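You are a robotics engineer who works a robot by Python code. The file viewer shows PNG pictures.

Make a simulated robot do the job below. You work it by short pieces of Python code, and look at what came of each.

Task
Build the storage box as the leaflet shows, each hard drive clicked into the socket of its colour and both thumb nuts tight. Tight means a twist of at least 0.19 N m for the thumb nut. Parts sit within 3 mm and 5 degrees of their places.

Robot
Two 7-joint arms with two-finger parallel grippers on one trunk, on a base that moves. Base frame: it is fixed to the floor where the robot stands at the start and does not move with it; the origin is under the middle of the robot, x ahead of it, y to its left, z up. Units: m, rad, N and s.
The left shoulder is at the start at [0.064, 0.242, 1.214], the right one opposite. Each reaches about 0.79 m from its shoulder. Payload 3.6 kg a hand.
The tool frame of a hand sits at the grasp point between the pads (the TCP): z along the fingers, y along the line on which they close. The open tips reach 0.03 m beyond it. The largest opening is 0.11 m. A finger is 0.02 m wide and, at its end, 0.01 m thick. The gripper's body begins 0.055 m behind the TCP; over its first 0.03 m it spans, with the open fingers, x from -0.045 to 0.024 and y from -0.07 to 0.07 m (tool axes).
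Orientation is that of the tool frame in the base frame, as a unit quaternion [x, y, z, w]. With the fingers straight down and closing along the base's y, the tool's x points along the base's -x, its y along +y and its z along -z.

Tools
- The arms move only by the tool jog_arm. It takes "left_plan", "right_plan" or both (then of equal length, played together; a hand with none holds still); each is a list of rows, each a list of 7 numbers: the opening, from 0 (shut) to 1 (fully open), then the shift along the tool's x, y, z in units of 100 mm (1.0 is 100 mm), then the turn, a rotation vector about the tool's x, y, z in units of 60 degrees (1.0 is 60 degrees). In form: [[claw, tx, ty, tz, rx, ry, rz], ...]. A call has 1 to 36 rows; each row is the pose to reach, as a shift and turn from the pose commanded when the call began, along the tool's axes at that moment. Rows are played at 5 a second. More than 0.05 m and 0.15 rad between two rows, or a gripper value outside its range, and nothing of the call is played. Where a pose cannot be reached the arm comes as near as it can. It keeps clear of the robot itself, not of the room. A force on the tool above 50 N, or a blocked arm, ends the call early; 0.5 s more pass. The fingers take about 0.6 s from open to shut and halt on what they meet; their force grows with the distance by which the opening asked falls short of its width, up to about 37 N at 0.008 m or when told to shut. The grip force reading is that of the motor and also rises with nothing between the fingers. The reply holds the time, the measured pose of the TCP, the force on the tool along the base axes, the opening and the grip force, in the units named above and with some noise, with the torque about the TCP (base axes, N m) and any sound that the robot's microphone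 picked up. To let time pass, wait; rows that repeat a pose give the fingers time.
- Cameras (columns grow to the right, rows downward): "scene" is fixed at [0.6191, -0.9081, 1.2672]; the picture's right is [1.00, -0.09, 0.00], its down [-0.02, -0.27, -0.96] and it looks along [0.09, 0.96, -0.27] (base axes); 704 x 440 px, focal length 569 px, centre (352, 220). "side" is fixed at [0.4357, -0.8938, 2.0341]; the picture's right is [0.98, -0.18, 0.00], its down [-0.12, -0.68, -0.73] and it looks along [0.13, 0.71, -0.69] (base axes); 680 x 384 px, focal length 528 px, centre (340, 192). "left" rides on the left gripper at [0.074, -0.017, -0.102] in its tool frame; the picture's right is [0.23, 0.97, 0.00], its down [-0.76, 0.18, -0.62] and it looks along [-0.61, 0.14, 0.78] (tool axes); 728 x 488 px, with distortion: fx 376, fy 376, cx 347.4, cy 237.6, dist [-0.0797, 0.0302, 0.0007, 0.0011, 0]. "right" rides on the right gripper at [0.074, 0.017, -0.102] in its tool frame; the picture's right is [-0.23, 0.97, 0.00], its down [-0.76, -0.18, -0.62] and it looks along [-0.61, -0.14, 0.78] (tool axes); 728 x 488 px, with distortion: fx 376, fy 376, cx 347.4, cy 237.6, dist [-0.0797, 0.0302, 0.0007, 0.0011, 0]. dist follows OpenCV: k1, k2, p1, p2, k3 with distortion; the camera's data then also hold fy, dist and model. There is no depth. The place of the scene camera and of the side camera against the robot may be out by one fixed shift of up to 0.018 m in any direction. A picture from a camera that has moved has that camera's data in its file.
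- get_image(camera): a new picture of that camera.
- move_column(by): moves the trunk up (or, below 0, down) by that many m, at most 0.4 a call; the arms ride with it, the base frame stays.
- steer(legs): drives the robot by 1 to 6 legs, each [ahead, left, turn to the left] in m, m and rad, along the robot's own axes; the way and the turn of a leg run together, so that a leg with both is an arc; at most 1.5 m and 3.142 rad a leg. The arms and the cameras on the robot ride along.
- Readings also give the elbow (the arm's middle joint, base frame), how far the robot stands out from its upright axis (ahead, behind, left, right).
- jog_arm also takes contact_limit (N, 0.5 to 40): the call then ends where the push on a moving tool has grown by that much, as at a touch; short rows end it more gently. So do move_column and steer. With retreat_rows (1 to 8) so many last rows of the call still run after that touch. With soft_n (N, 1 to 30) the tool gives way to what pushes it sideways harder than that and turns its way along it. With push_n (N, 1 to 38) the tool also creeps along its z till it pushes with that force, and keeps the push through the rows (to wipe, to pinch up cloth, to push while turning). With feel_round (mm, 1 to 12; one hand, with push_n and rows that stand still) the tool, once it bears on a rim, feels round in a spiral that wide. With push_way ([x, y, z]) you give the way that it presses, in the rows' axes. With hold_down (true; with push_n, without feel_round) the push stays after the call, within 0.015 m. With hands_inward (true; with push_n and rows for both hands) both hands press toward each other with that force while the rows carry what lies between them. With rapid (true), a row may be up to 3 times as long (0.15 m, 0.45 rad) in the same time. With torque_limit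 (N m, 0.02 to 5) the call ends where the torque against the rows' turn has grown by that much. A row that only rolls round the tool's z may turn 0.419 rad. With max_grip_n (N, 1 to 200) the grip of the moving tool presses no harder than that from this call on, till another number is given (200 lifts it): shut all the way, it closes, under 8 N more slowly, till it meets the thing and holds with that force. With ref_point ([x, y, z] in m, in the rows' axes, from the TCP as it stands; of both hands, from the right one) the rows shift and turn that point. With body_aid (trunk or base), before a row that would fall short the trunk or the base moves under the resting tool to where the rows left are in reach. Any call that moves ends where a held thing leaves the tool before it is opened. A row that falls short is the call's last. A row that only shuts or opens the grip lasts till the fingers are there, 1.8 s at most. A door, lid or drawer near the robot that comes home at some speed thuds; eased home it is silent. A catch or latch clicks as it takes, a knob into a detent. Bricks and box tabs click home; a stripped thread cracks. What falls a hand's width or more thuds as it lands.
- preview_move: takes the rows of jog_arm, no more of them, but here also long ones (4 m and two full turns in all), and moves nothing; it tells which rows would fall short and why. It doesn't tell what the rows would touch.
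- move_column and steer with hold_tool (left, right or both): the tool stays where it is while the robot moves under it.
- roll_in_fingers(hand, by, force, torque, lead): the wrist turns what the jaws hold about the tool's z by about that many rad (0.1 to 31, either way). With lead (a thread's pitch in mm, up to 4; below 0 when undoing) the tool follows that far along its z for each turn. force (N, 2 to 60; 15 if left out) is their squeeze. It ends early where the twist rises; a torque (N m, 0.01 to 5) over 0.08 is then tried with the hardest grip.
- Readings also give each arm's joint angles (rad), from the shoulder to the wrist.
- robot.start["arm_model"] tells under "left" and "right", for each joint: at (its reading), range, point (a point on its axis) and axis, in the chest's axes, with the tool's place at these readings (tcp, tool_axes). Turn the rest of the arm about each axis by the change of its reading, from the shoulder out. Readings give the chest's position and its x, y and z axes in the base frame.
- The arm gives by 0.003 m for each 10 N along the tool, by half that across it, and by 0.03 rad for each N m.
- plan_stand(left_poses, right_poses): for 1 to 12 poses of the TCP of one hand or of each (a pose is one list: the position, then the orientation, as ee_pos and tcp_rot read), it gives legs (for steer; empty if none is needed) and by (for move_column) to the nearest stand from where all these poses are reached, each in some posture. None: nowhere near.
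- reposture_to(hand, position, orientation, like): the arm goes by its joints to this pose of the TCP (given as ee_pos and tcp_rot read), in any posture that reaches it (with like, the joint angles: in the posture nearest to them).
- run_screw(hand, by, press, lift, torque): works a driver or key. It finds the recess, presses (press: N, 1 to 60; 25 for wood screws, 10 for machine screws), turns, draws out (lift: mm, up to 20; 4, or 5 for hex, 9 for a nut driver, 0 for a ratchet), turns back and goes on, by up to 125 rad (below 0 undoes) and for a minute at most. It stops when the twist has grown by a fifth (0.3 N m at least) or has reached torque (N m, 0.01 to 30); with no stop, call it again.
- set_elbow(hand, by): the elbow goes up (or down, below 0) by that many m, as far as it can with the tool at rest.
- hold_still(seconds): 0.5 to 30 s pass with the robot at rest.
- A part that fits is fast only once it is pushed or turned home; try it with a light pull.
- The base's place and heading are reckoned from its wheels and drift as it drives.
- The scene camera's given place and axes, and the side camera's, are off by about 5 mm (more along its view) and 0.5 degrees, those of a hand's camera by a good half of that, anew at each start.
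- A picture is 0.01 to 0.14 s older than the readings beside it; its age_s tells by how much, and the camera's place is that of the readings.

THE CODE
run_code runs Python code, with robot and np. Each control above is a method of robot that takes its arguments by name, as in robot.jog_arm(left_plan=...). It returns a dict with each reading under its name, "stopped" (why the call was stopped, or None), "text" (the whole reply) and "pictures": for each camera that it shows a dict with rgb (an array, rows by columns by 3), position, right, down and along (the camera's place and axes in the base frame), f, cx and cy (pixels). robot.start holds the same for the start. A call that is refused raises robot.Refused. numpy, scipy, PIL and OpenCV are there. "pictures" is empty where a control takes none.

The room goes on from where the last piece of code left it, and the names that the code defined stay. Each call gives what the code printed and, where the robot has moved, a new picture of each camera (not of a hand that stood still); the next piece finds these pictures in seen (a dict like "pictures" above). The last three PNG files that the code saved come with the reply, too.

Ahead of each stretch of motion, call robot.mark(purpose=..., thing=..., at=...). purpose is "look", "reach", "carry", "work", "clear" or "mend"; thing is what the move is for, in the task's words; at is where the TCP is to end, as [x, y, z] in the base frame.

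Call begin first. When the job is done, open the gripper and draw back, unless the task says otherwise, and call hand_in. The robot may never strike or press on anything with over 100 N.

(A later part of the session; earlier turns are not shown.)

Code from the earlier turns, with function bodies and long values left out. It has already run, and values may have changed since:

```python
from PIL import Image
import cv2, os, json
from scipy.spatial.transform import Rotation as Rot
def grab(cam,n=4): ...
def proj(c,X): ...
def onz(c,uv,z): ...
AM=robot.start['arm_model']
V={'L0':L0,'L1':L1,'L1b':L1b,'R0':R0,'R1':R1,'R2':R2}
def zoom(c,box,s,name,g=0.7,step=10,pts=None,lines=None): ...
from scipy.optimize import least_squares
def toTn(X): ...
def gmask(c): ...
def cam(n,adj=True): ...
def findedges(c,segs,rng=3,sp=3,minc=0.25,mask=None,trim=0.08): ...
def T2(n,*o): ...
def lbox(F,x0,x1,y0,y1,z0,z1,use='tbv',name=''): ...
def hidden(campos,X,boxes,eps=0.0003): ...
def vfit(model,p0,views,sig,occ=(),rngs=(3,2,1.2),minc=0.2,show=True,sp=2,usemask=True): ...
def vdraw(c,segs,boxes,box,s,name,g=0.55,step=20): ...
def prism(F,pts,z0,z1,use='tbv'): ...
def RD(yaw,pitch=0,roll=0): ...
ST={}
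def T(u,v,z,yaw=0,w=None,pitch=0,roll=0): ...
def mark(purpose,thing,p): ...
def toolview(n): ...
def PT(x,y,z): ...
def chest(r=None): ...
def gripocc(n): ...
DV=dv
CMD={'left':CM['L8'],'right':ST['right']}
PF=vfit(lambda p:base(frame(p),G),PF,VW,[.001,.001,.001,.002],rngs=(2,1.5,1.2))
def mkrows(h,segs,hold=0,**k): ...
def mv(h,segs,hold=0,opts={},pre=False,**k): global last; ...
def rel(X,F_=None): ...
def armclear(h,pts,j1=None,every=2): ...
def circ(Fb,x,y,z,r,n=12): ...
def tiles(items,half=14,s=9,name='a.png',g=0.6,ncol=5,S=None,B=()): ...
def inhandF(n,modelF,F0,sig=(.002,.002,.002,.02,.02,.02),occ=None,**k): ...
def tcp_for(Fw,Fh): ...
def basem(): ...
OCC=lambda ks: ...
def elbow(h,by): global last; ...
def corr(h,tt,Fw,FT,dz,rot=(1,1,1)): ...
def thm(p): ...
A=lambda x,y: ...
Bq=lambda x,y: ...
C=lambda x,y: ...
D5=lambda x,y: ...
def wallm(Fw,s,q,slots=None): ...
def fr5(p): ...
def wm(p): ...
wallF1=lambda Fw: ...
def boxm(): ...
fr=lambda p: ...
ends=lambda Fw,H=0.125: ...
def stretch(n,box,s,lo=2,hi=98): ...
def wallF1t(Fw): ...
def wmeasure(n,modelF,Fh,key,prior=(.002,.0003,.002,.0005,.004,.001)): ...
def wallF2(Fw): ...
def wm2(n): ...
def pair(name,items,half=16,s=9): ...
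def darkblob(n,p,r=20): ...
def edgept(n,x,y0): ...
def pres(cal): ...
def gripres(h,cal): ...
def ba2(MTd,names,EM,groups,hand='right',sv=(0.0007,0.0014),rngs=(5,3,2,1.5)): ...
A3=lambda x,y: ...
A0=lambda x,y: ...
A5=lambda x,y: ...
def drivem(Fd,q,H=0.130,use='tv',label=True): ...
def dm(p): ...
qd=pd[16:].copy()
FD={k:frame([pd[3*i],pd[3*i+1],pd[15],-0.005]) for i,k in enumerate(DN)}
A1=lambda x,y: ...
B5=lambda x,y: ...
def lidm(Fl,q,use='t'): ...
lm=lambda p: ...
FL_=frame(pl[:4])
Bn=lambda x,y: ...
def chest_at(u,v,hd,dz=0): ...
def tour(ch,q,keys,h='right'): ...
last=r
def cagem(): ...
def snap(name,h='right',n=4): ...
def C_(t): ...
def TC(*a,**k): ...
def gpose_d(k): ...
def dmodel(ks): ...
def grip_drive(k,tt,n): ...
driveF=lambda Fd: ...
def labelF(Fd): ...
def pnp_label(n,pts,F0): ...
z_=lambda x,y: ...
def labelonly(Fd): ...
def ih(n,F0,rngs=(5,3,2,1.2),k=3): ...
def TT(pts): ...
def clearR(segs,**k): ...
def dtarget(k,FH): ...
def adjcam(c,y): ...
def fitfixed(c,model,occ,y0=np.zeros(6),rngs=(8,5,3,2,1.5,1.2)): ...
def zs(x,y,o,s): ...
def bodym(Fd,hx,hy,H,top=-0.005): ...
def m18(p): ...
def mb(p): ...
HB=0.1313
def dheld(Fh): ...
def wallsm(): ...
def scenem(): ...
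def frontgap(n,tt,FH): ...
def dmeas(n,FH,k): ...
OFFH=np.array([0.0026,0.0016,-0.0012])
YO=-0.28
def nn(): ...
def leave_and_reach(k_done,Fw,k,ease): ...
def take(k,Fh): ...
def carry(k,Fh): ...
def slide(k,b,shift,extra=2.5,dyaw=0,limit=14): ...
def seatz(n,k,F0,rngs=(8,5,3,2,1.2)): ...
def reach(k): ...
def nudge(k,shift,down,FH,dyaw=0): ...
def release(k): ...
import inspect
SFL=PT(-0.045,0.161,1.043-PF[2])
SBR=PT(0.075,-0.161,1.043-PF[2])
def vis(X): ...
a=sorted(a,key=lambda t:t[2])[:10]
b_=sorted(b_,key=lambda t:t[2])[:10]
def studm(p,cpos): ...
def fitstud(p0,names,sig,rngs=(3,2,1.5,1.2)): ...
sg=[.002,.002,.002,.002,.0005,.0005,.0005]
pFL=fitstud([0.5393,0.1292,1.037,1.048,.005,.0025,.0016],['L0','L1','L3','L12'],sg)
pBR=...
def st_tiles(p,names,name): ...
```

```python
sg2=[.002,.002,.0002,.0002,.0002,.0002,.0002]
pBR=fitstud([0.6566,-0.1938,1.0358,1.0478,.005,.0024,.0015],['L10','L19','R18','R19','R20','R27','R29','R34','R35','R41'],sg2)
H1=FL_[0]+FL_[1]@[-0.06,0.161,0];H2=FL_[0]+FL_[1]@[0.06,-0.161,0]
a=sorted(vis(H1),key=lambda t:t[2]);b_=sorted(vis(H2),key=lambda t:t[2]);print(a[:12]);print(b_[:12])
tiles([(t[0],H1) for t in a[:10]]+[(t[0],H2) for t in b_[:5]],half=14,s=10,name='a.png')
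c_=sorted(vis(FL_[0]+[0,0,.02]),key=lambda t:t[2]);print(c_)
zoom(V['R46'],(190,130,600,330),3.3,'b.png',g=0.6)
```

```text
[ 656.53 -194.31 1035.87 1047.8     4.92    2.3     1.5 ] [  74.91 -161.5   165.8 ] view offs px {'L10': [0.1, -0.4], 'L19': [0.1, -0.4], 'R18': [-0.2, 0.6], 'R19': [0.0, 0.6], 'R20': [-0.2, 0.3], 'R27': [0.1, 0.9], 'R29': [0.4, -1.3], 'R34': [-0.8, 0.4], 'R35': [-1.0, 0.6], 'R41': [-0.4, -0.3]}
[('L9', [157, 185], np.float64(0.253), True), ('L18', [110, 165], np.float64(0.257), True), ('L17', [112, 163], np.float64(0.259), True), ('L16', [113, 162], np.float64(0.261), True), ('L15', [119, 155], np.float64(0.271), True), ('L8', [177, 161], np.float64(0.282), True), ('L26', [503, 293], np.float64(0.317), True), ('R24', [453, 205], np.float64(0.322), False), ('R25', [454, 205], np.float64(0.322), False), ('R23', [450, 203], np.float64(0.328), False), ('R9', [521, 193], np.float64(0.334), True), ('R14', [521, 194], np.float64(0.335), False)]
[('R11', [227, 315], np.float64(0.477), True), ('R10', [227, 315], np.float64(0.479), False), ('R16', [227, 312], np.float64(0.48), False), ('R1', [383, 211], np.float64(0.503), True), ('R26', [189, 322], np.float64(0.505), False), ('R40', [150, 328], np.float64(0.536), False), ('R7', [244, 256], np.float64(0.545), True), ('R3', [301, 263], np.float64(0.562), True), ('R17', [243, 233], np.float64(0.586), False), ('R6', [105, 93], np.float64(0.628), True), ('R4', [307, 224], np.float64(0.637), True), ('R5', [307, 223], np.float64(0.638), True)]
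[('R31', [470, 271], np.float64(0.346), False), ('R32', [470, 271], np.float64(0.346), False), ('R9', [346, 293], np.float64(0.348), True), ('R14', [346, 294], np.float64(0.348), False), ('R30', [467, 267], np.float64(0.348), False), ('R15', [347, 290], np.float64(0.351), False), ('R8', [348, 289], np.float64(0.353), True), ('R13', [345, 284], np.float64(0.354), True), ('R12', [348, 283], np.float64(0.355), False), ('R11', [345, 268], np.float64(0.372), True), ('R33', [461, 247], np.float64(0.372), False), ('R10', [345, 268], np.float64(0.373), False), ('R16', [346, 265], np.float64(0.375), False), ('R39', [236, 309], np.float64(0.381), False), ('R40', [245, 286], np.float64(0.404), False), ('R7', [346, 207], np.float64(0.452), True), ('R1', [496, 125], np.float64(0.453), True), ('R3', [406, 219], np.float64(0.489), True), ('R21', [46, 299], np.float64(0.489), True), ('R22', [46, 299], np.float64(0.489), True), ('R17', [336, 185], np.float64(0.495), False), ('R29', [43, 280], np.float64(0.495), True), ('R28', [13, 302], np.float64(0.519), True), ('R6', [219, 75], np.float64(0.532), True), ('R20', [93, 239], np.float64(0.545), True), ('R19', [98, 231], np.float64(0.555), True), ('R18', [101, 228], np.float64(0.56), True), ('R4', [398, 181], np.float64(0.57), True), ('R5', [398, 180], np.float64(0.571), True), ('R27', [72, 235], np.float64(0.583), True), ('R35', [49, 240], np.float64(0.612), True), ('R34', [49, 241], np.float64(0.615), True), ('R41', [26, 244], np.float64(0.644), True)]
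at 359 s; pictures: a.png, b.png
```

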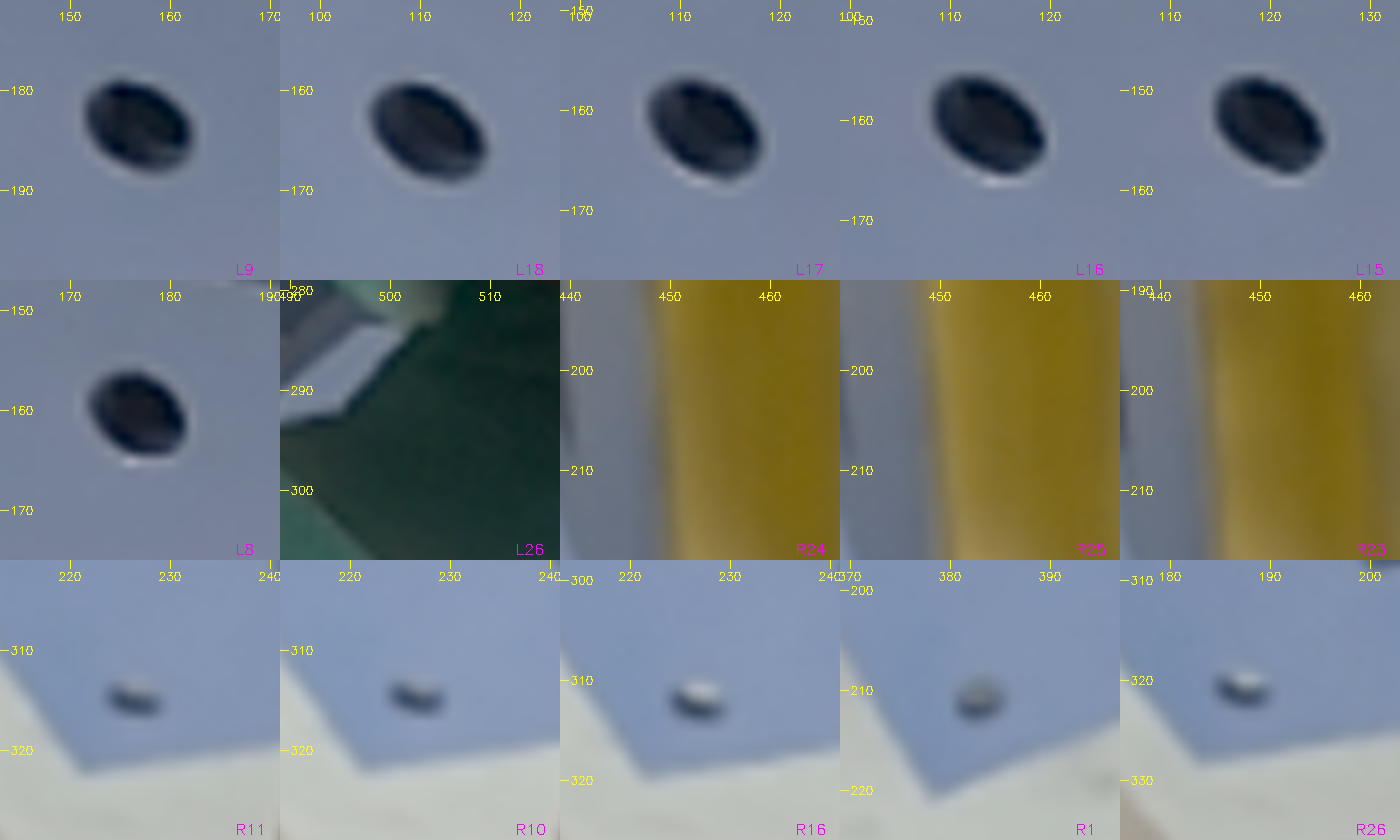

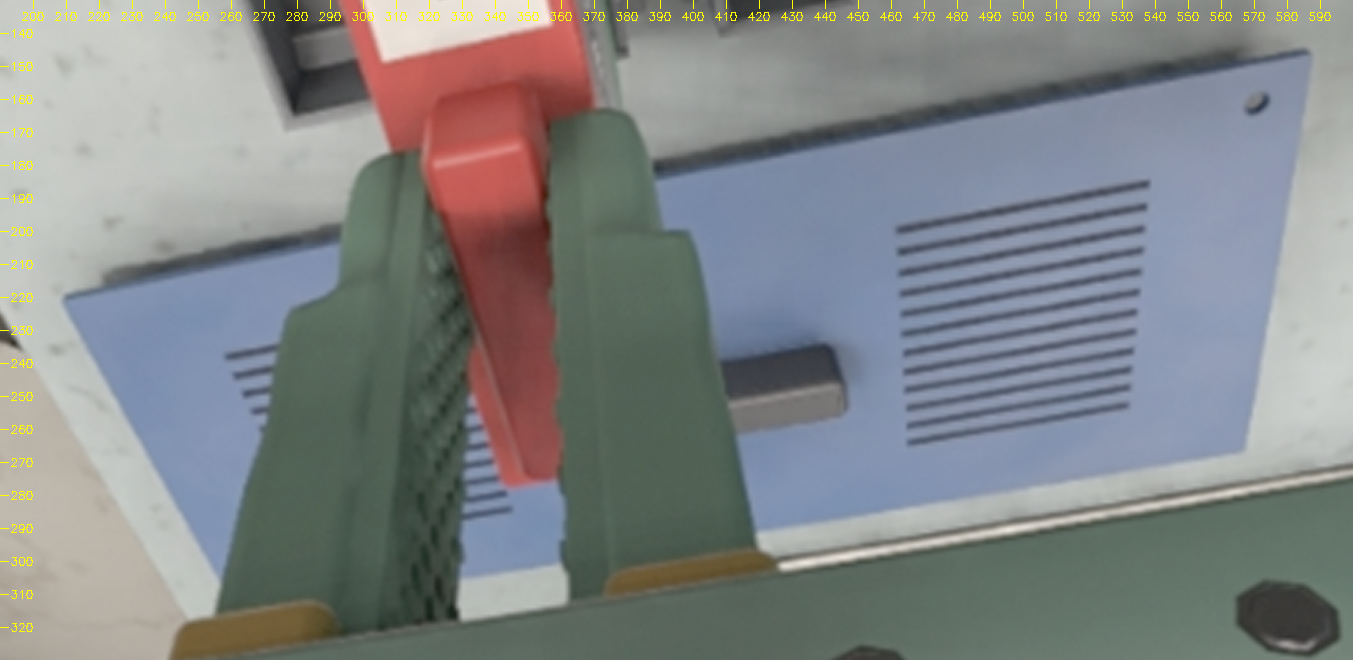

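```python
print([n for n in V if n.startswith('L')][-5:])
snap('L70','left',8);c=cam('L70');print(c['position'],proj(c,np.array([SFL,SBR])))
zoom(V['L70'],(0,0,728,488),1.8,'a.png',g=0.7,step=40)
```

```text
['L57', 'L58', 'L59', 'L60', 'L61']
[0.2866 0.4614 1.2534] [[183.9807 388.6852]
 [ 83.8719 470.3656]]
at 359 s; pictures: a.png
```

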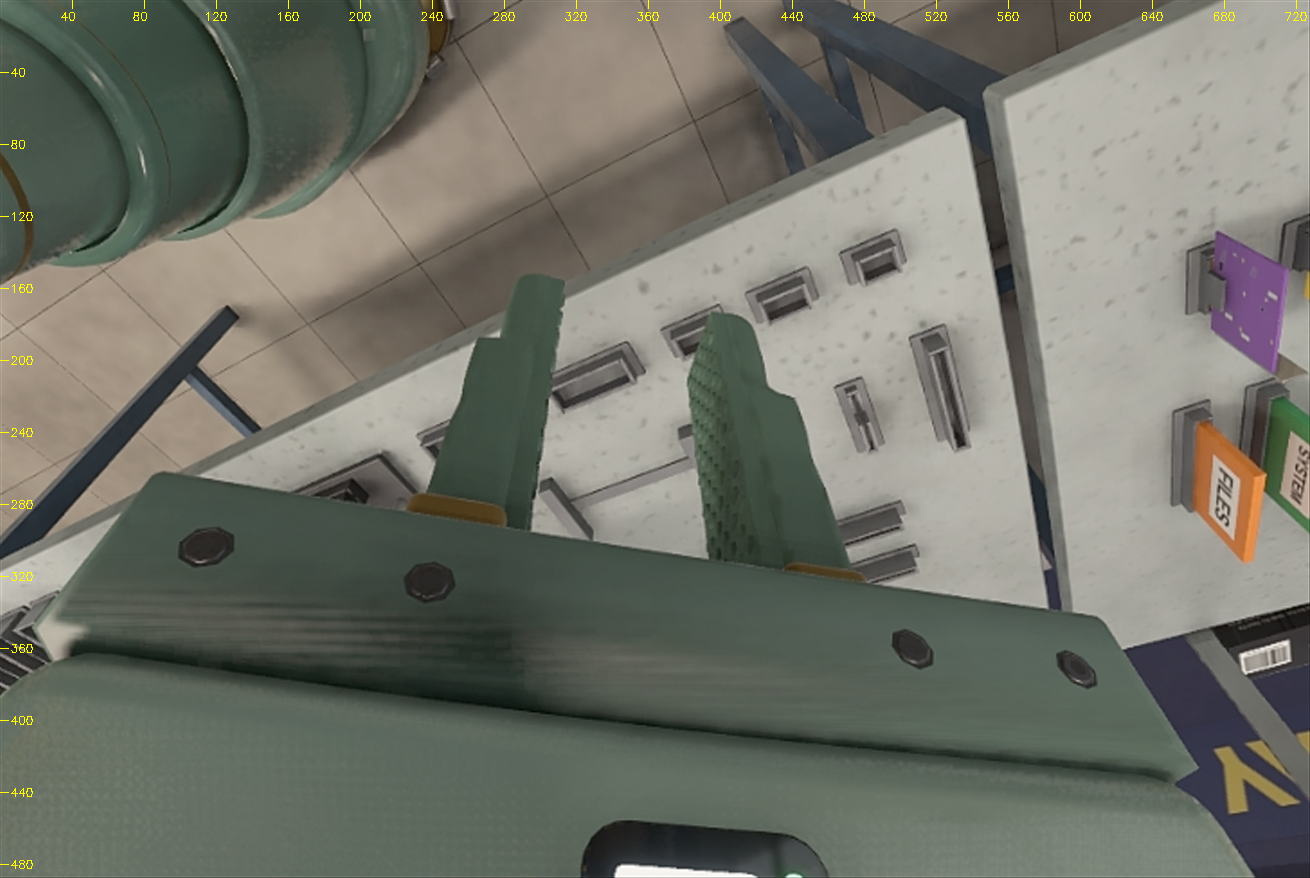

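```python
def lidm2(Fl,q,vents=True):
    hx,hy,th,ga,gb_,gh,h1x,h1y,h2x,h2y,hr,vp,vw,v0,v1=q;rc=lambda a,b:[(-a,-b),(-a,b),(a,b),(a,-b)]
    S=prism(Fl,rc(hx,hy),-th,0,'t')+prism(Fl,rc(ga,gb_),0,gh,'tb')+circ(Fl,h1x,h1y,0,hr,8)+circ(Fl,h2x,h2y,0,hr,8)
    if vents:
        for s in(-1,1):
            for i in range(12):
                x=(i-5.5)*vp;S+=prism(Fl,[(x-vw,s*v0),(x-vw,s*v1),(x+vw,s*v1),(x+vw,s*v0)],0,0,'t')
    return S,[lbox(Fl,-hx,hx,-hy,hy,-th,-0.0001,name='held'),lbox(Fl,-ga,ga,-gb_,gb_,0,gh,name='held')]
for n,uvs in (('R46',[(461.5,199.5),(538,185.5),(464.5,264),(532,252.5),(571,161),(587,145),(567.5,267),(209,219.5)]),):
    print([np.round(FL_[1].T@(onz(cam(n),uv,0.8782)-FL_[0])*1e3,1) for uv in uvs])
zoom(V['R9'],(120,170,620,350),2.8,'a.png',g=0.6);zoom(V['L9'],(0,130,260,330),4,'b.png',g=0.6)
```

```text
[array([-39.8,  64.7,   0. ]), array([-39.3, 134.5,   0. ]), array([43.1, 64.3,  0. ]), array([ 43.4, 134.8,   0. ]), array([-58.7, 161.8,   0. ]), array([-71.6, 173.7,   0. ]), array([ 74.5, 175.3,   0. ]), array([ -72.7, -173.5,    0. ])]
at 359 s; pictures: a.png, b.png
```

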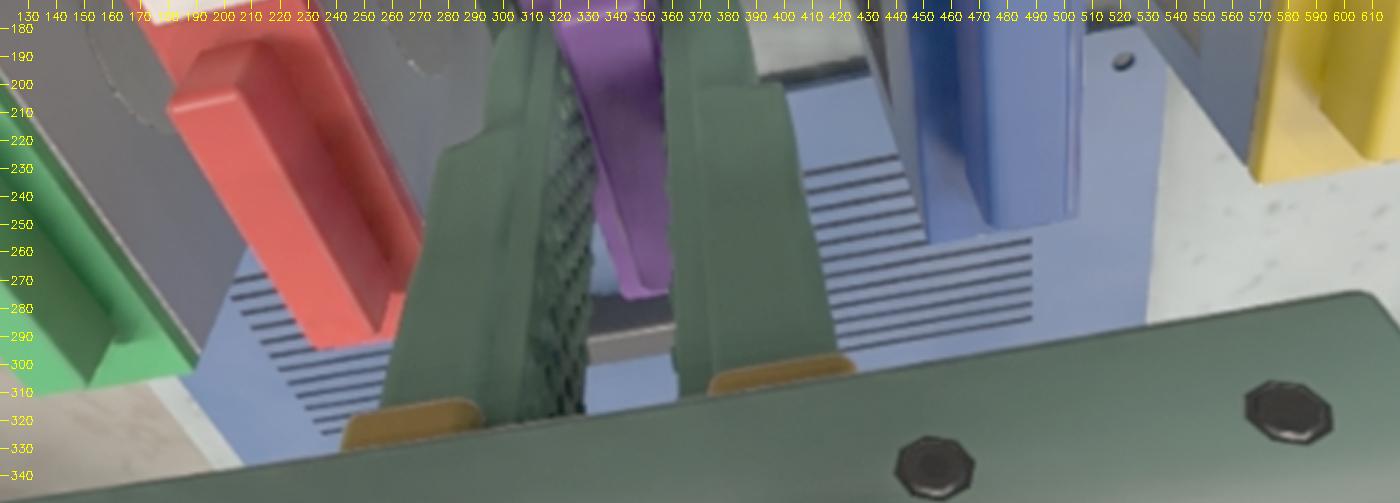

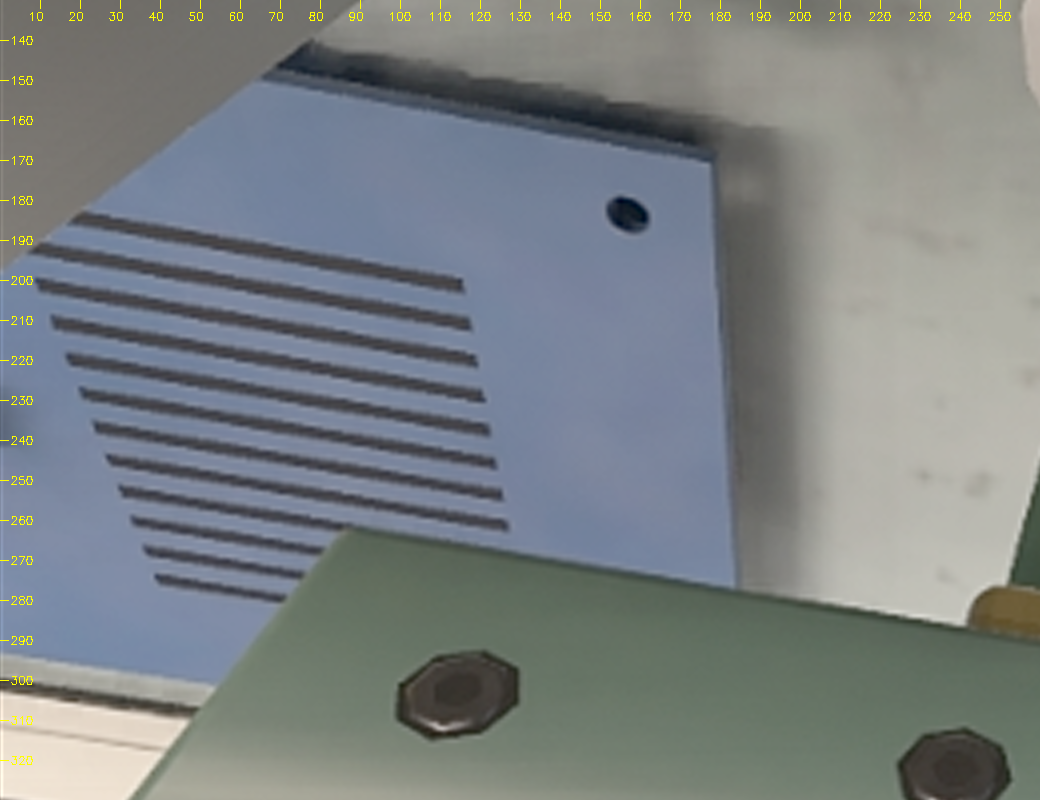

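```python
ql0=np.array([0.0720,0.1745,0.003,0.007,0.045,0.0195,-0.06,0.161,0.06,-0.161,0.0032,0.0075,0.00125,0.065,0.135])
qsig=np.array([.001,.001,0,.0005,.001,.001,.001,.001,.001,.001,.0005,.0001,.0003,.001,.001])
def fitlid(names,q0,qsig,rngs=(3,2,1.5,1.2)):
    P0={};fr=lambda p:(FL_[0]+p[:3],Rot.from_rotvec(p[3:6]).as_matrix()@FL_[1]);ps=np.array([.002,.002,.001,.003,.003,.003])
    occs={n:gripocc(n)+([b for k in FD for b in drivem(FD[k],qd,H=HB)[1]] if n in('R1','R3','R7','R8','R9','R11') else []) for n in names}
    for n in names:
        c=dict(cam(n));P0[n]=vfit(lambda p:lidm2(fr(p),q0,vents=False),np.zeros(6),{n:c},ps,occ=occs[n],rngs=(6,4,3,2),show=False)
    free=qsig>0;y=np.r_[np.zeros(free.sum()),np.concatenate([P0[n]/ps for n in names])];nf=free.sum()
    def un(y): q=q0.copy();q[free]+=y[:nf]*qsig[free];return q,{n:y[nf+6*j:nf+6*j+6]*ps for j,n in enumerate(names)}
    for rng in rngs:
        q,Pp=un(y);A={}
        for n in names:
            c=cam(n);S,own=lidm2(fr(Pp[n]),q);S=np.array(S);E=findedges(c,S,min(rng,1.5),sp=2,minc=0.2,mask=gmask(c))
            i=np.array([e[0] for e in E]);t=np.array([e[1] for e in E]);X=S[i,0]+t[:,None]*(S[i,1]-S[i,0]);ok=~(hidden(c['position'],X,own)|hidden(c['position'],X,occs[n],-0.001))
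            wt=np.where(i>=28,0.3,1.0)
            A[n]=(c,i[ok],t[ok],np.array([e[2] for e in E])[ok],np.array([e[3] for e in E])[ok],wt[ok])
        def res(y):
            q,Pp=un(y);R=[y]
            for n,(c,i,t,P,N,wt) in A.items():
                S=np.array(lidm2(fr(Pp[n]),q)[0]);X=S[i,0]+t[:,None]*(S[i,1]-S[i,0]);R.append(wt*((proj(c,X)-P)*N).sum(1)/0.4)
            return np.concatenate(R)
        y=least_squares(res,y,loss='soft_l1',max_nfev=8).x
    q,Pp=un(y);print(np.round(q*1e3,2))
    for n in names: print(n,np.round(Pp[n]*1e3,1))
    return q,{n:fr(Pp[n]) for n in names}
import time;t0=time.time()
ql,FLs=fitlid(['R43','R46','L9','L16','R1'],ql0,qsig,rngs=(1.5,1.5));print(time.time()-t0)
vdraw(cam('R43'),*lidm2(FLs['R43'],ql),(190,140,620,340),3.2,'a.png',g=0.6);vdraw(cam('L9'),*lidm2(FLs['L9'],ql),(0,130,260,330),4,'b.png',g=0.6)
vdraw(cam('R1'),*lidm2(FLs['R1'],ql),(360,20,680,260),4,'c.png',g=0.6)
```

```text
[  71.82  174.24    3.      6.68   44.47   19.56  -60.37  161.22   60.   -161.      3.17    7.47    1.44   64.68  134.09]
R43 [ 0.1 -1.1  0.6  4.1 -6.2 -1.3]
R46 [ 0.4 -0.5  1.4  3.  -4.3 -1.7]
L9 [ 5.3 -3.7 -8.4 -2.8 14.2 -0.4]
L16 [-0.8 -0.4 -0.3  0.2 -2.  -3.5]
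R1 [-0.  -0.4 -0.1  5.8  3.2  3.1]
9.189725875854492
at 359 s; pictures: a.png, b.png, c.png
```

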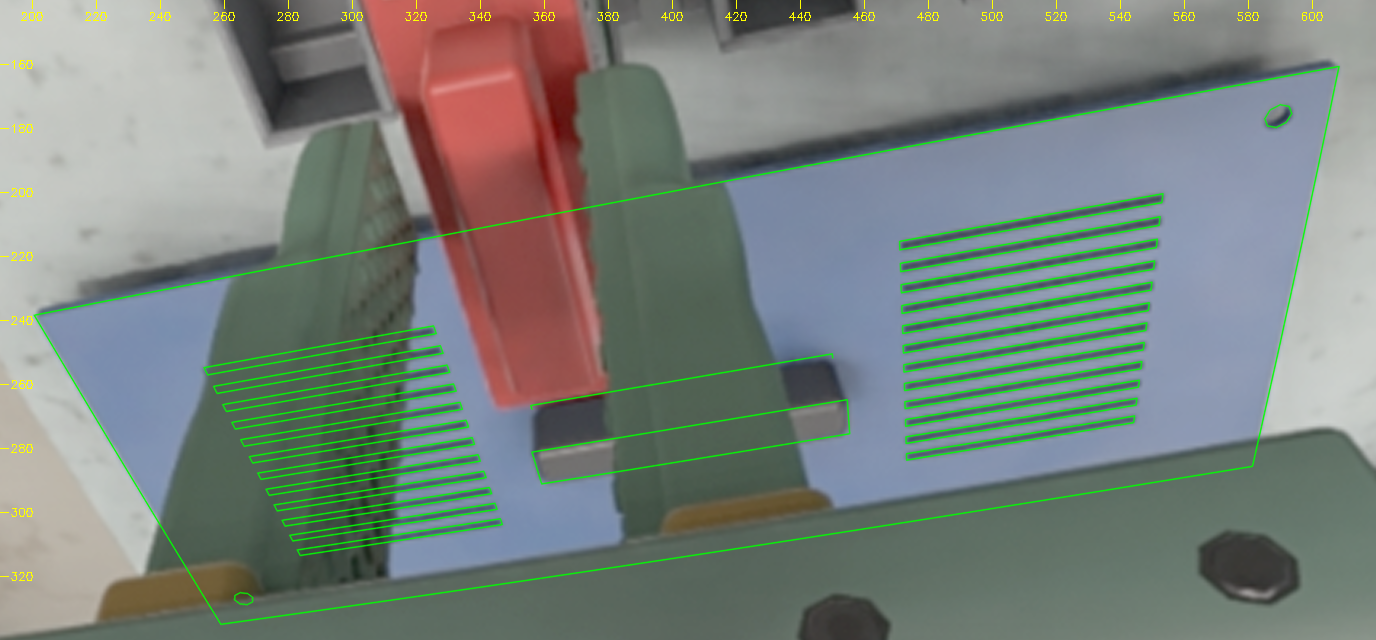

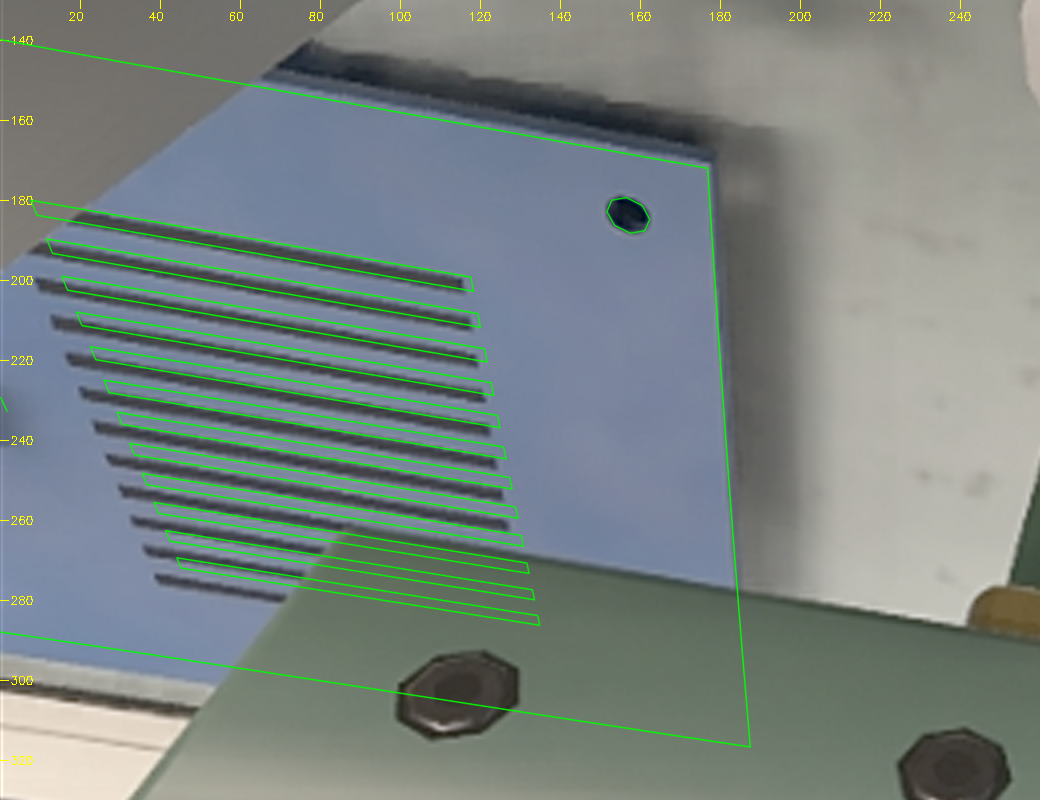

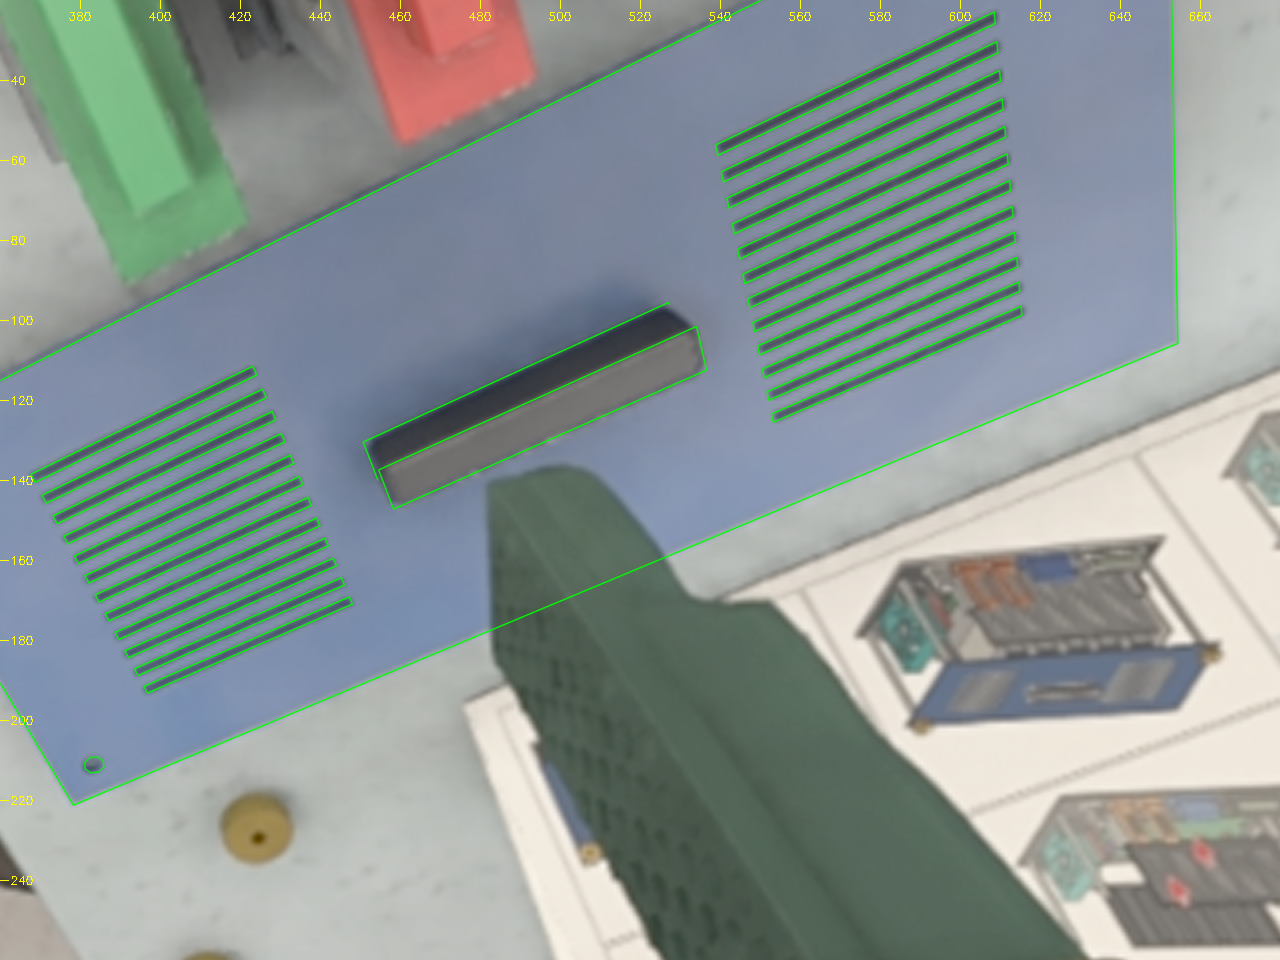

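```python
ql,FLs=fitlid(['R43','R46','R1'],np.array([0.0718,0.1743,0.003,0.0068,0.0446,0.0196,-0.0601,0.1612,0.0601,-0.1612,0.0032,0.0075,0.0014,0.0648,0.1344]),qsig*0.5,rngs=(1.5,1.5))
YL=np.degrees(-0.0075)
gL=np.array([0.7155+0.0002,-0.4421-0.0005,0.8784+0.033])-OFFH
pc,R=CMD['right']
sL=[[(np.r_[pc[:2]+[0.002,-0.008],1.106],R,.028),T(0.63,-0.08,1.112,20,.030),T(0.685,-0.27,1.10,60,.032),T(gL[0]-0.003,gL[1]+0.02,1.01,88,.032),T(gL[0],gL[1],0.955,90+YL+YO,.032),T(gL[0],gL[1],gL[2]+0.008,90+YL+YO,.032)]]
clearR(sL,top=5);rows,pts=mkrows('right',sL);armclear('right',TT(pts));mv('right',sL,pre=True)
q=np.array(last['right_joint angles']);print(q.round(2),np.array(AM['right']['range']).T)
tour(chest(),q,[('a',sL[0][1]),('b',sL[0][2]),('c',sL[0][3]),('grasp',sL[0][5]),('up',T(0.70,-0.43,1.10,90)),('mid',T(0.63,-0.2,1.11,90)),('place',T(0.599,-0.036,1.073,90))])
```

```text
[  71.94  174.37    3.      6.7    44.51   19.54  -60.3   161.21   60.1  -161.2     3.11    7.49    1.46   64.8   134.4 ]
R43 [ 0.4 -1.1  0.4  4.2 -5.1 -1.1]
R46 [ 0.6 -0.5  1.1  3.1 -3.6 -1.4]
R1 [ 0.1 -0.3 -0.4  5.9  5.1  3.2]
clearance: [(('tip', 'lid'), np.float64(8.8), 24), (('tip', 'in_red'), np.float64(17.0), 0), (('tip', 'in_yellow'), np.float64(17.5), 0), (('finger', 'lid'), np.float64(20.7), 25), (('tip', 'posts'), np.float64(21.9), 12)]
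arm clearance 158 ('posts', 0) end q [ 0.6   0.73 -0.45  1.15  1.42 -1.84 -0.78] elbow [ 0.431 -0.479  1.143]
19 every row is in reach
[ 1.28 -0.04 -1.33  1.29  1.9  -2.12  2.17] [[-1.1519 -0.4014 -2.5656  0.0349 -2.8623 -2.8623 -3.002 ]
 [ 2.9671  2.5656  2.5656  2.5133  2.8623  2.8623  3.002 ]]
a        [ 1.28  0.39 -1.23  1.67  2.09 -2.26  1.84] err 0.0 elbow [ 0.55 -0.35  1.24]
b        [ 1.01  0.76 -0.83  1.7   2.08 -2.42  0.76] err 0.0 elbow [ 0.49 -0.47  1.21]
c        [ 0.72  0.9  -0.59  1.42  1.72 -2.05 -0.44] err 0.1 elbow [ 0.44 -0.51  1.19]
grasp    [ 0.65  0.81 -0.61  1.17  1.5  -1.76 -0.76] err 0.0 elbow [ 0.43 -0.49  1.16]
up       [ 0.95  1.07 -0.76  1.55  2.03 -2.19 -0.3 ] err 0.0 elbow [ 0.44 -0.54  1.25]
mid      [ 1.2   0.74 -1.14  1.9   2.13 -2.25  0.47] err 0.0 elbow [ 0.51 -0.46  1.24]
place    [ 1.2   0.27 -1.27  1.65  1.96 -2.21  0.67] err 0.0 elbow [ 0.54 -0.32  1.22]
at 359 s; pictures: scene, side
```

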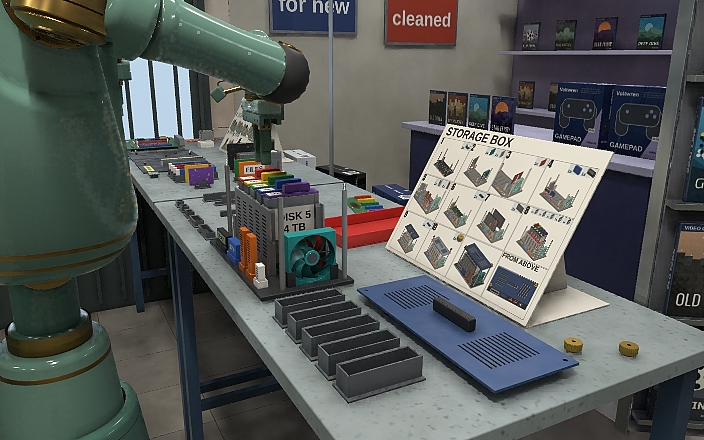

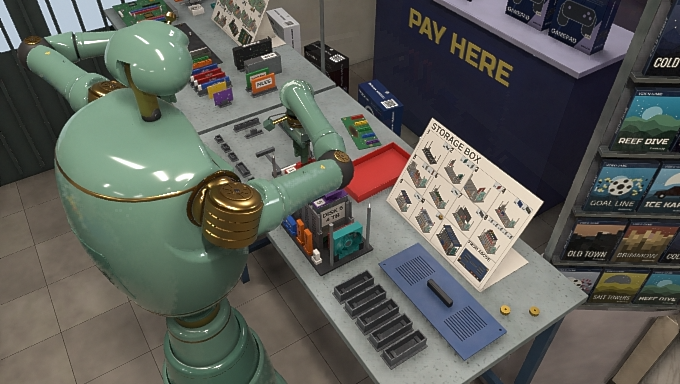

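```python
SC_bare=grab('scene',12);SD_bare=grab('side',12)
mark('reach','lid',gL);r=mv('right',sL,hold=1,vmax=0.04)
n=nn();snap(n,n=6);R0l=RD(90).as_matrix().T
lidF=lambda Fl:lidm2(Fl,ql)
Fh=inhandF(n,lambda f:lidm2(f,ql,vents=False),(np.array([0,-0.0007,0.041]),R0l),sig=(.004,.004,.003,.008,.008,.01),rngs=(12,8,5,3,2,1.2))
print(n,Fh[0]*1e3,Rot.from_matrix(Fh[1]@R0l.T).as_rotvec()*1e3)
vdraw(toolview(n),*lidF(Fh),(100,0,640,340),2.5,'a.png',g=0.6)
```

```text
t=363.8 right p=[ 714.7 -443.2  923. ] ypr=[89.41 -0.05  0.05] F=[ 0.5 -0.4 -0.9] M=[-0.   -0.01  0.  ] w=0.0315 gf=0.1 stopped=None
   miss mm=[1.57 1.02 2.38] mrad=[ 0.8 -0.9  2.1] ee-cam=[-0.5 -0.9 -1.5]
fit [ 1.92 -1.07  0.67 99.85 56.79  0.87] 
  sd [0.1  0.05 0.22 2.56 2.41 1.2 ] n 114 mad px 0.20
R50 [ 1.9216 -1.7707 41.6716] [99.8519 56.7851  0.8691]
at 364 s; pictures: scene, right, side, a.png
```

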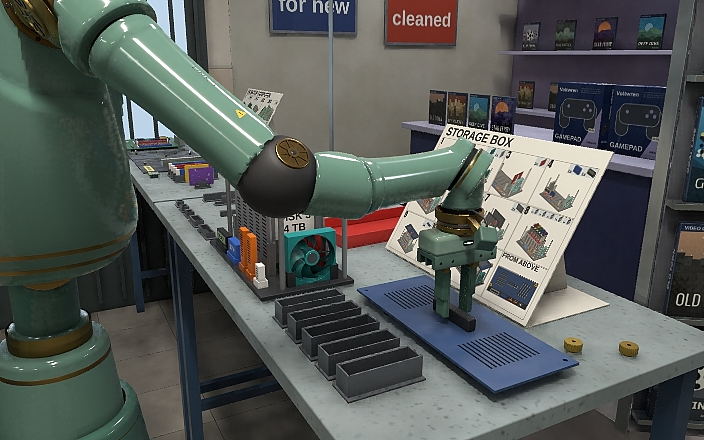

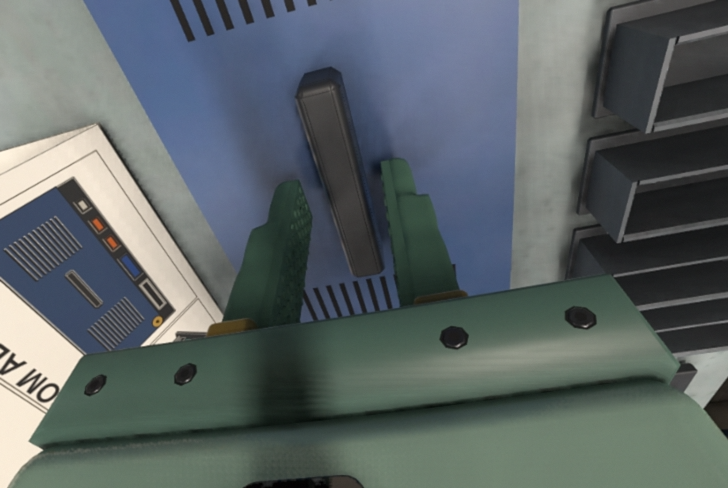

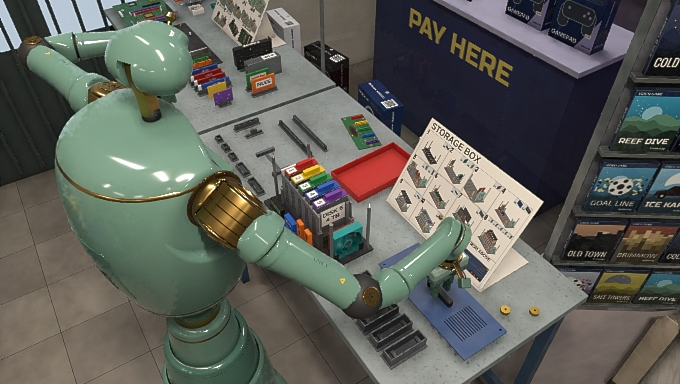

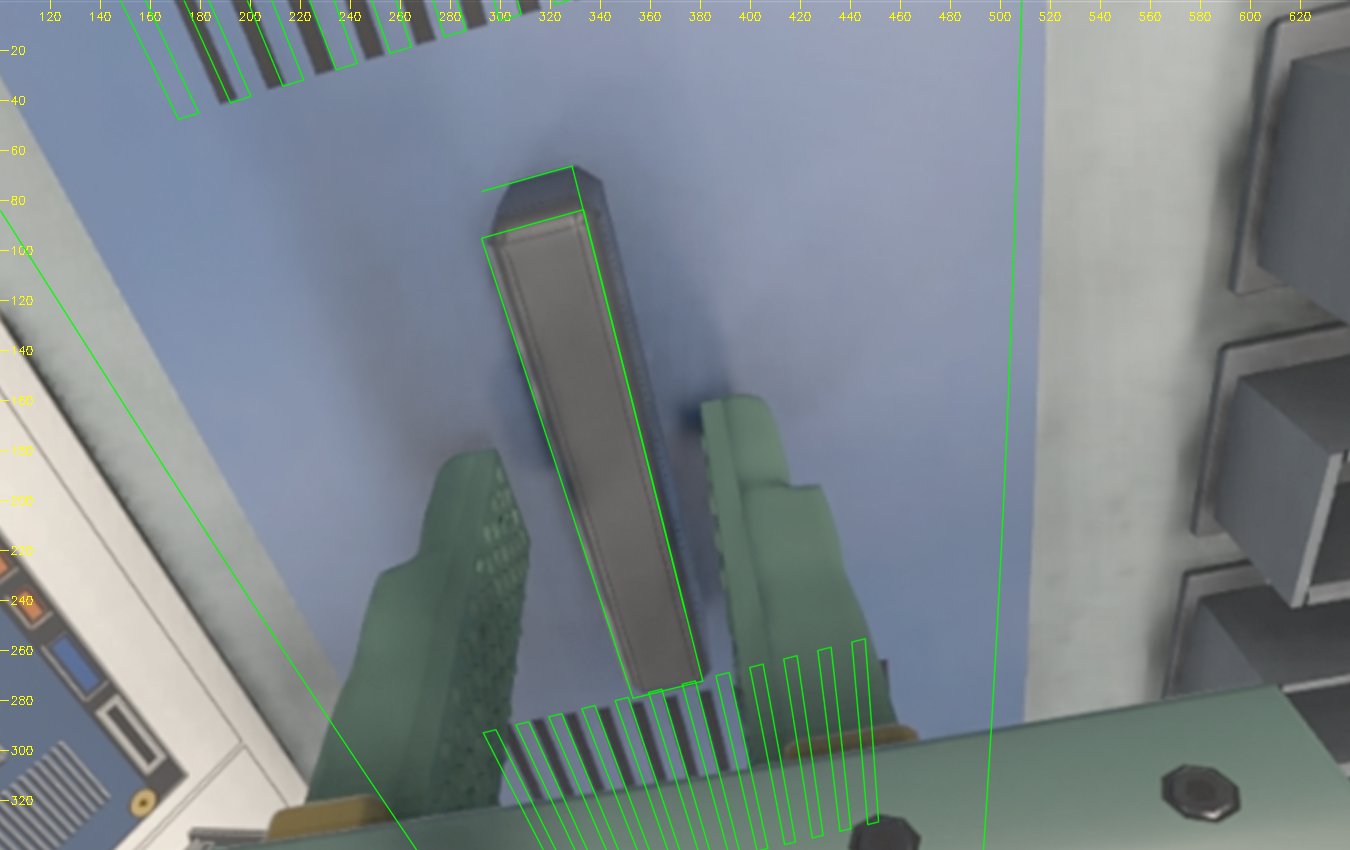

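```python
def lidv(Fl,q=None):
    q=ql if q is None else q
    hx,hy,th,ga,gb_,gh,h1x,h1y,h2x,h2y,hr,vp,vw,v0,v1=q;o,R=Fl;P=lambda x,y:o+R@np.array([x,y,0]);S=[]
    for s in(-1,1):
        for y in np.arange(-0.08,0.1,0.02): S.append((P(s*hx,y),P(s*hx,y+0.02)))
        for i in range(12):
            x=(i-5.5)*vp;S+=[(P(x-vw,s*v0),P(x+vw,s*v0)),(P(x-vw,s*v0),P(x-vw,s*(v0+.03))),(P(x+vw,s*v0),P(x+vw,s*(v0+.03)))]
    return S,[lbox(Fl,-hx,hx,-hy,hy,-th,-0.0001,name='held'),lbox(Fl,-ga-.001,ga+.001,-gb_-.001,gb_+.001,0,gh+.001,name='held')]
c=toolview('R50')
print([np.round(onz(c,uv,0.041)*1e3,1) for uv in [(191.5,40.5),(211,35),(518,20),(510,280),(110,30),(220,245)]])
```

```text
[array([ 66.2, -39.3,  41. ]), array([ 66.1, -31.9,  41. ]), array([46.5, 71.5, 41. ]), array([-80.9,  72.1,  41. ]), array([ 76.6, -65.4,  41. ]), array([-21.8, -68.9,  41. ])]
at 364 s; pictures: none, as the robot has not moved
```

```python
def ihl(n,F0,sig=(.003,.003,.003,.01,.01,.01),rngs=(4,3,2,1.2),draw=True):
    Fh=inhandF(n,lidv,F0,sig=sig,rngs=rngs,show=True)
    print(n,'lid in hand',np.round(Fh[0]*1e3,2),np.round(Rot.from_matrix(Fh[1]@R0l.T).as_rotvec()*1e3,1))
    if draw: vdraw(toolview(n),*lidF(Fh),(60,0,600,340),2.5,'a.png',g=0.6)
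    return Fh
Fh=ihl('R50',(np.array([0.0012,0.0016,0.0425]),R0l),rngs=(6,4,3,2,1.2))
```

```text
fit [ 0.04 -0.88  1.65 -9.8  -1.59 -3.47] 
  sd [0.03 0.02 0.03 0.77 0.77 0.27] n 500 mad px 0.21
R50 lid in hand [ 1.24  0.72 44.15] [-9.8 -1.6 -3.5]
at 364 s; pictures: a.png
```

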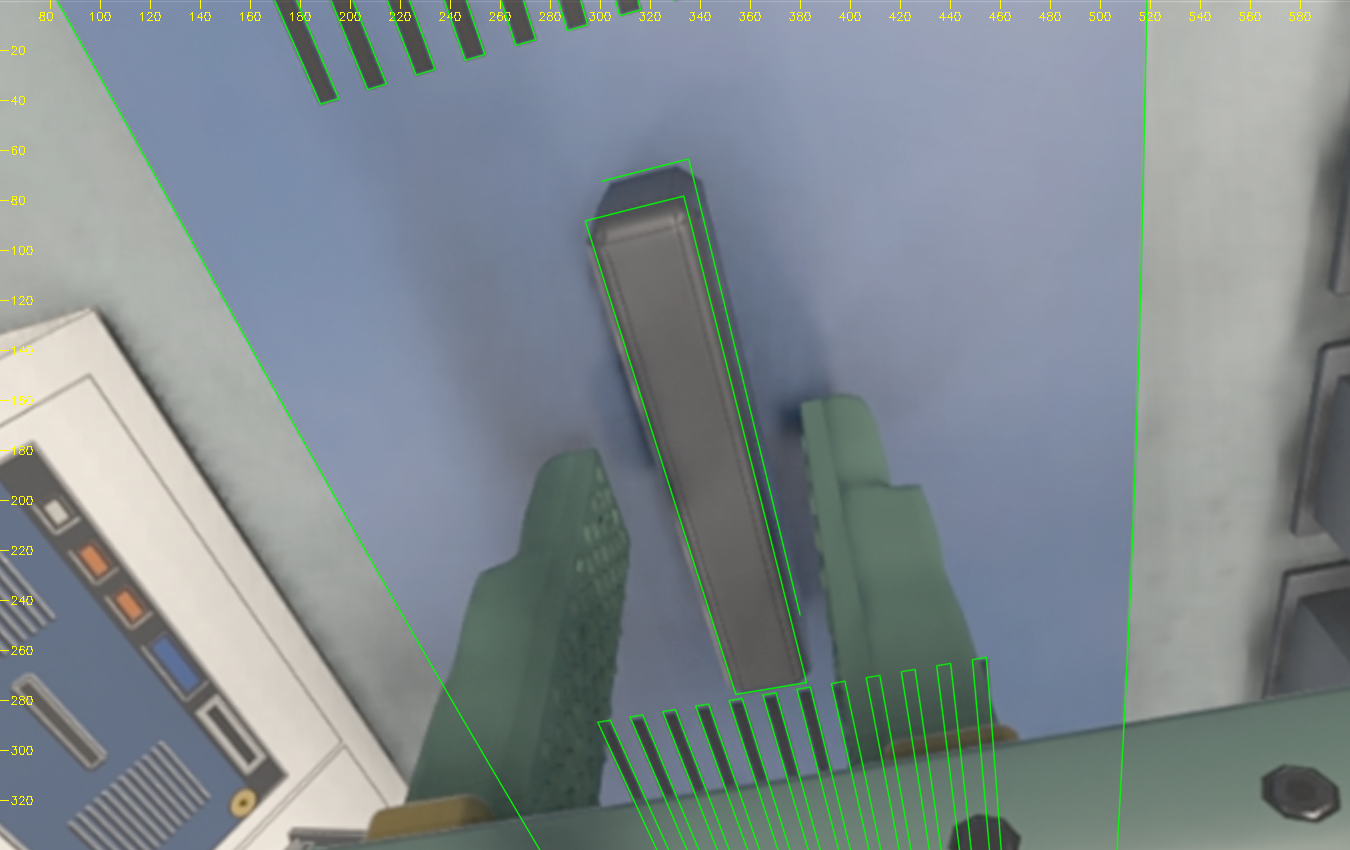

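```python
pc,R=CMD['right'];d=R.apply([Fh[0][0]*0.8,(Fh[0][1]+0.00067)*0.9,0]);R1=Rot.from_rotvec([0,0,0.002])*R;p1=pc+d
r=mv('right',[[(p1+[0,0,-0.004],R1,0.026),(p1+[0,0,-0.0098],R1,0.024)]] if False else [([(p1+[0,0,-0.005],R1,0.027),(p1+[0,0,-0.0098],R1,0.024)],dict(raw=True))],hold=1,opts=dict(contact_limit=4))
if r['stopped']: CMD['right']=(np.r_[p1[:2],(ST['right'][0][2]+toTn(r['right_ee_pos'])[2])/2],R1)
n=nn();snap(n,n=6);Fh=ihl(n,(np.array([0.0003,-0.0005,0.0345]),Fh[1]),rngs=(7,5,3,2,1.2),draw=False)
ey=Fh[0][1]+0.00067;ez=Fh[0][2]-0.0341;pc,R=CMD['right'];legs=[0.0]
if abs(ey)>0.0008 or ez>0.001: legs=[([(pc+R.apply([0,0.8*ey if abs(ey)>0.0008 else 0,max(ez-0.0003,0)]),R,0.020)],dict(raw=True)),0.0]
if abs(ey)<0.003 and abs(ez)<0.004:
    r=mv('right',legs,hold=1);n=nn();snap(n,n=6);F0=ihl(n,(np.array([Fh[0][0],-0.00067,0.0341]),Fh[1]),rngs=(6,4,3,2,1.2))
```

```text
t=364.7 right p=[ 711.4 -444.7  912.4] ypr=[89.88  0.04  0.11] F=[-0.2 -0.   0.4] M=[ 0.02 -0.01  0.05] w=0.0236 gf=0.0 stopped=None
   miss mm=[-0.4   0.44  1.59] mrad=[-0.7 -1.9  8.3] ee-cam=[ 0.7 -0.1 -1.9]
fit [ 0.39 -0.45 -1.04 -0.07 -0.01  9.2 ] 
  sd [0.02 0.03 0.03 0.75 0.71 0.32] n 407 mad px 0.18
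R51 lid in hand [ 0.69 -0.95 33.46] [-9.9 -1.6  5.7]
t=365.5 right p=[ 711.7 -444.6  912.7] ypr=[89.86  0.03  0.07] F=[-1.2 -0.2 -0.2] M=[ 0.09 -0.12  0.02] w=0.0155 gf=37.1 stopped=None
   miss mm=[-0.18  0.55  1.88] mrad=[-0.5 -1.2  7.9] ee-cam=[ 0.6 -0.  -1.9]
   ['left_mean force: [-0.1, 0.25, -0.03]', 'right_mean force: [-0.25, 0.02, -0.36]']
fit [ 0.08  0.12 -0.32  1.07 -0.24 -1.77] 
  sd [0.02 0.03 0.03 0.83 0.66 0.33] n 396 mad px 0.15
R52 lid in hand [ 0.77 -0.55 33.78] [-8.8 -1.9  4. ]
at 366 s; pictures: scene, right, side, a.png
```

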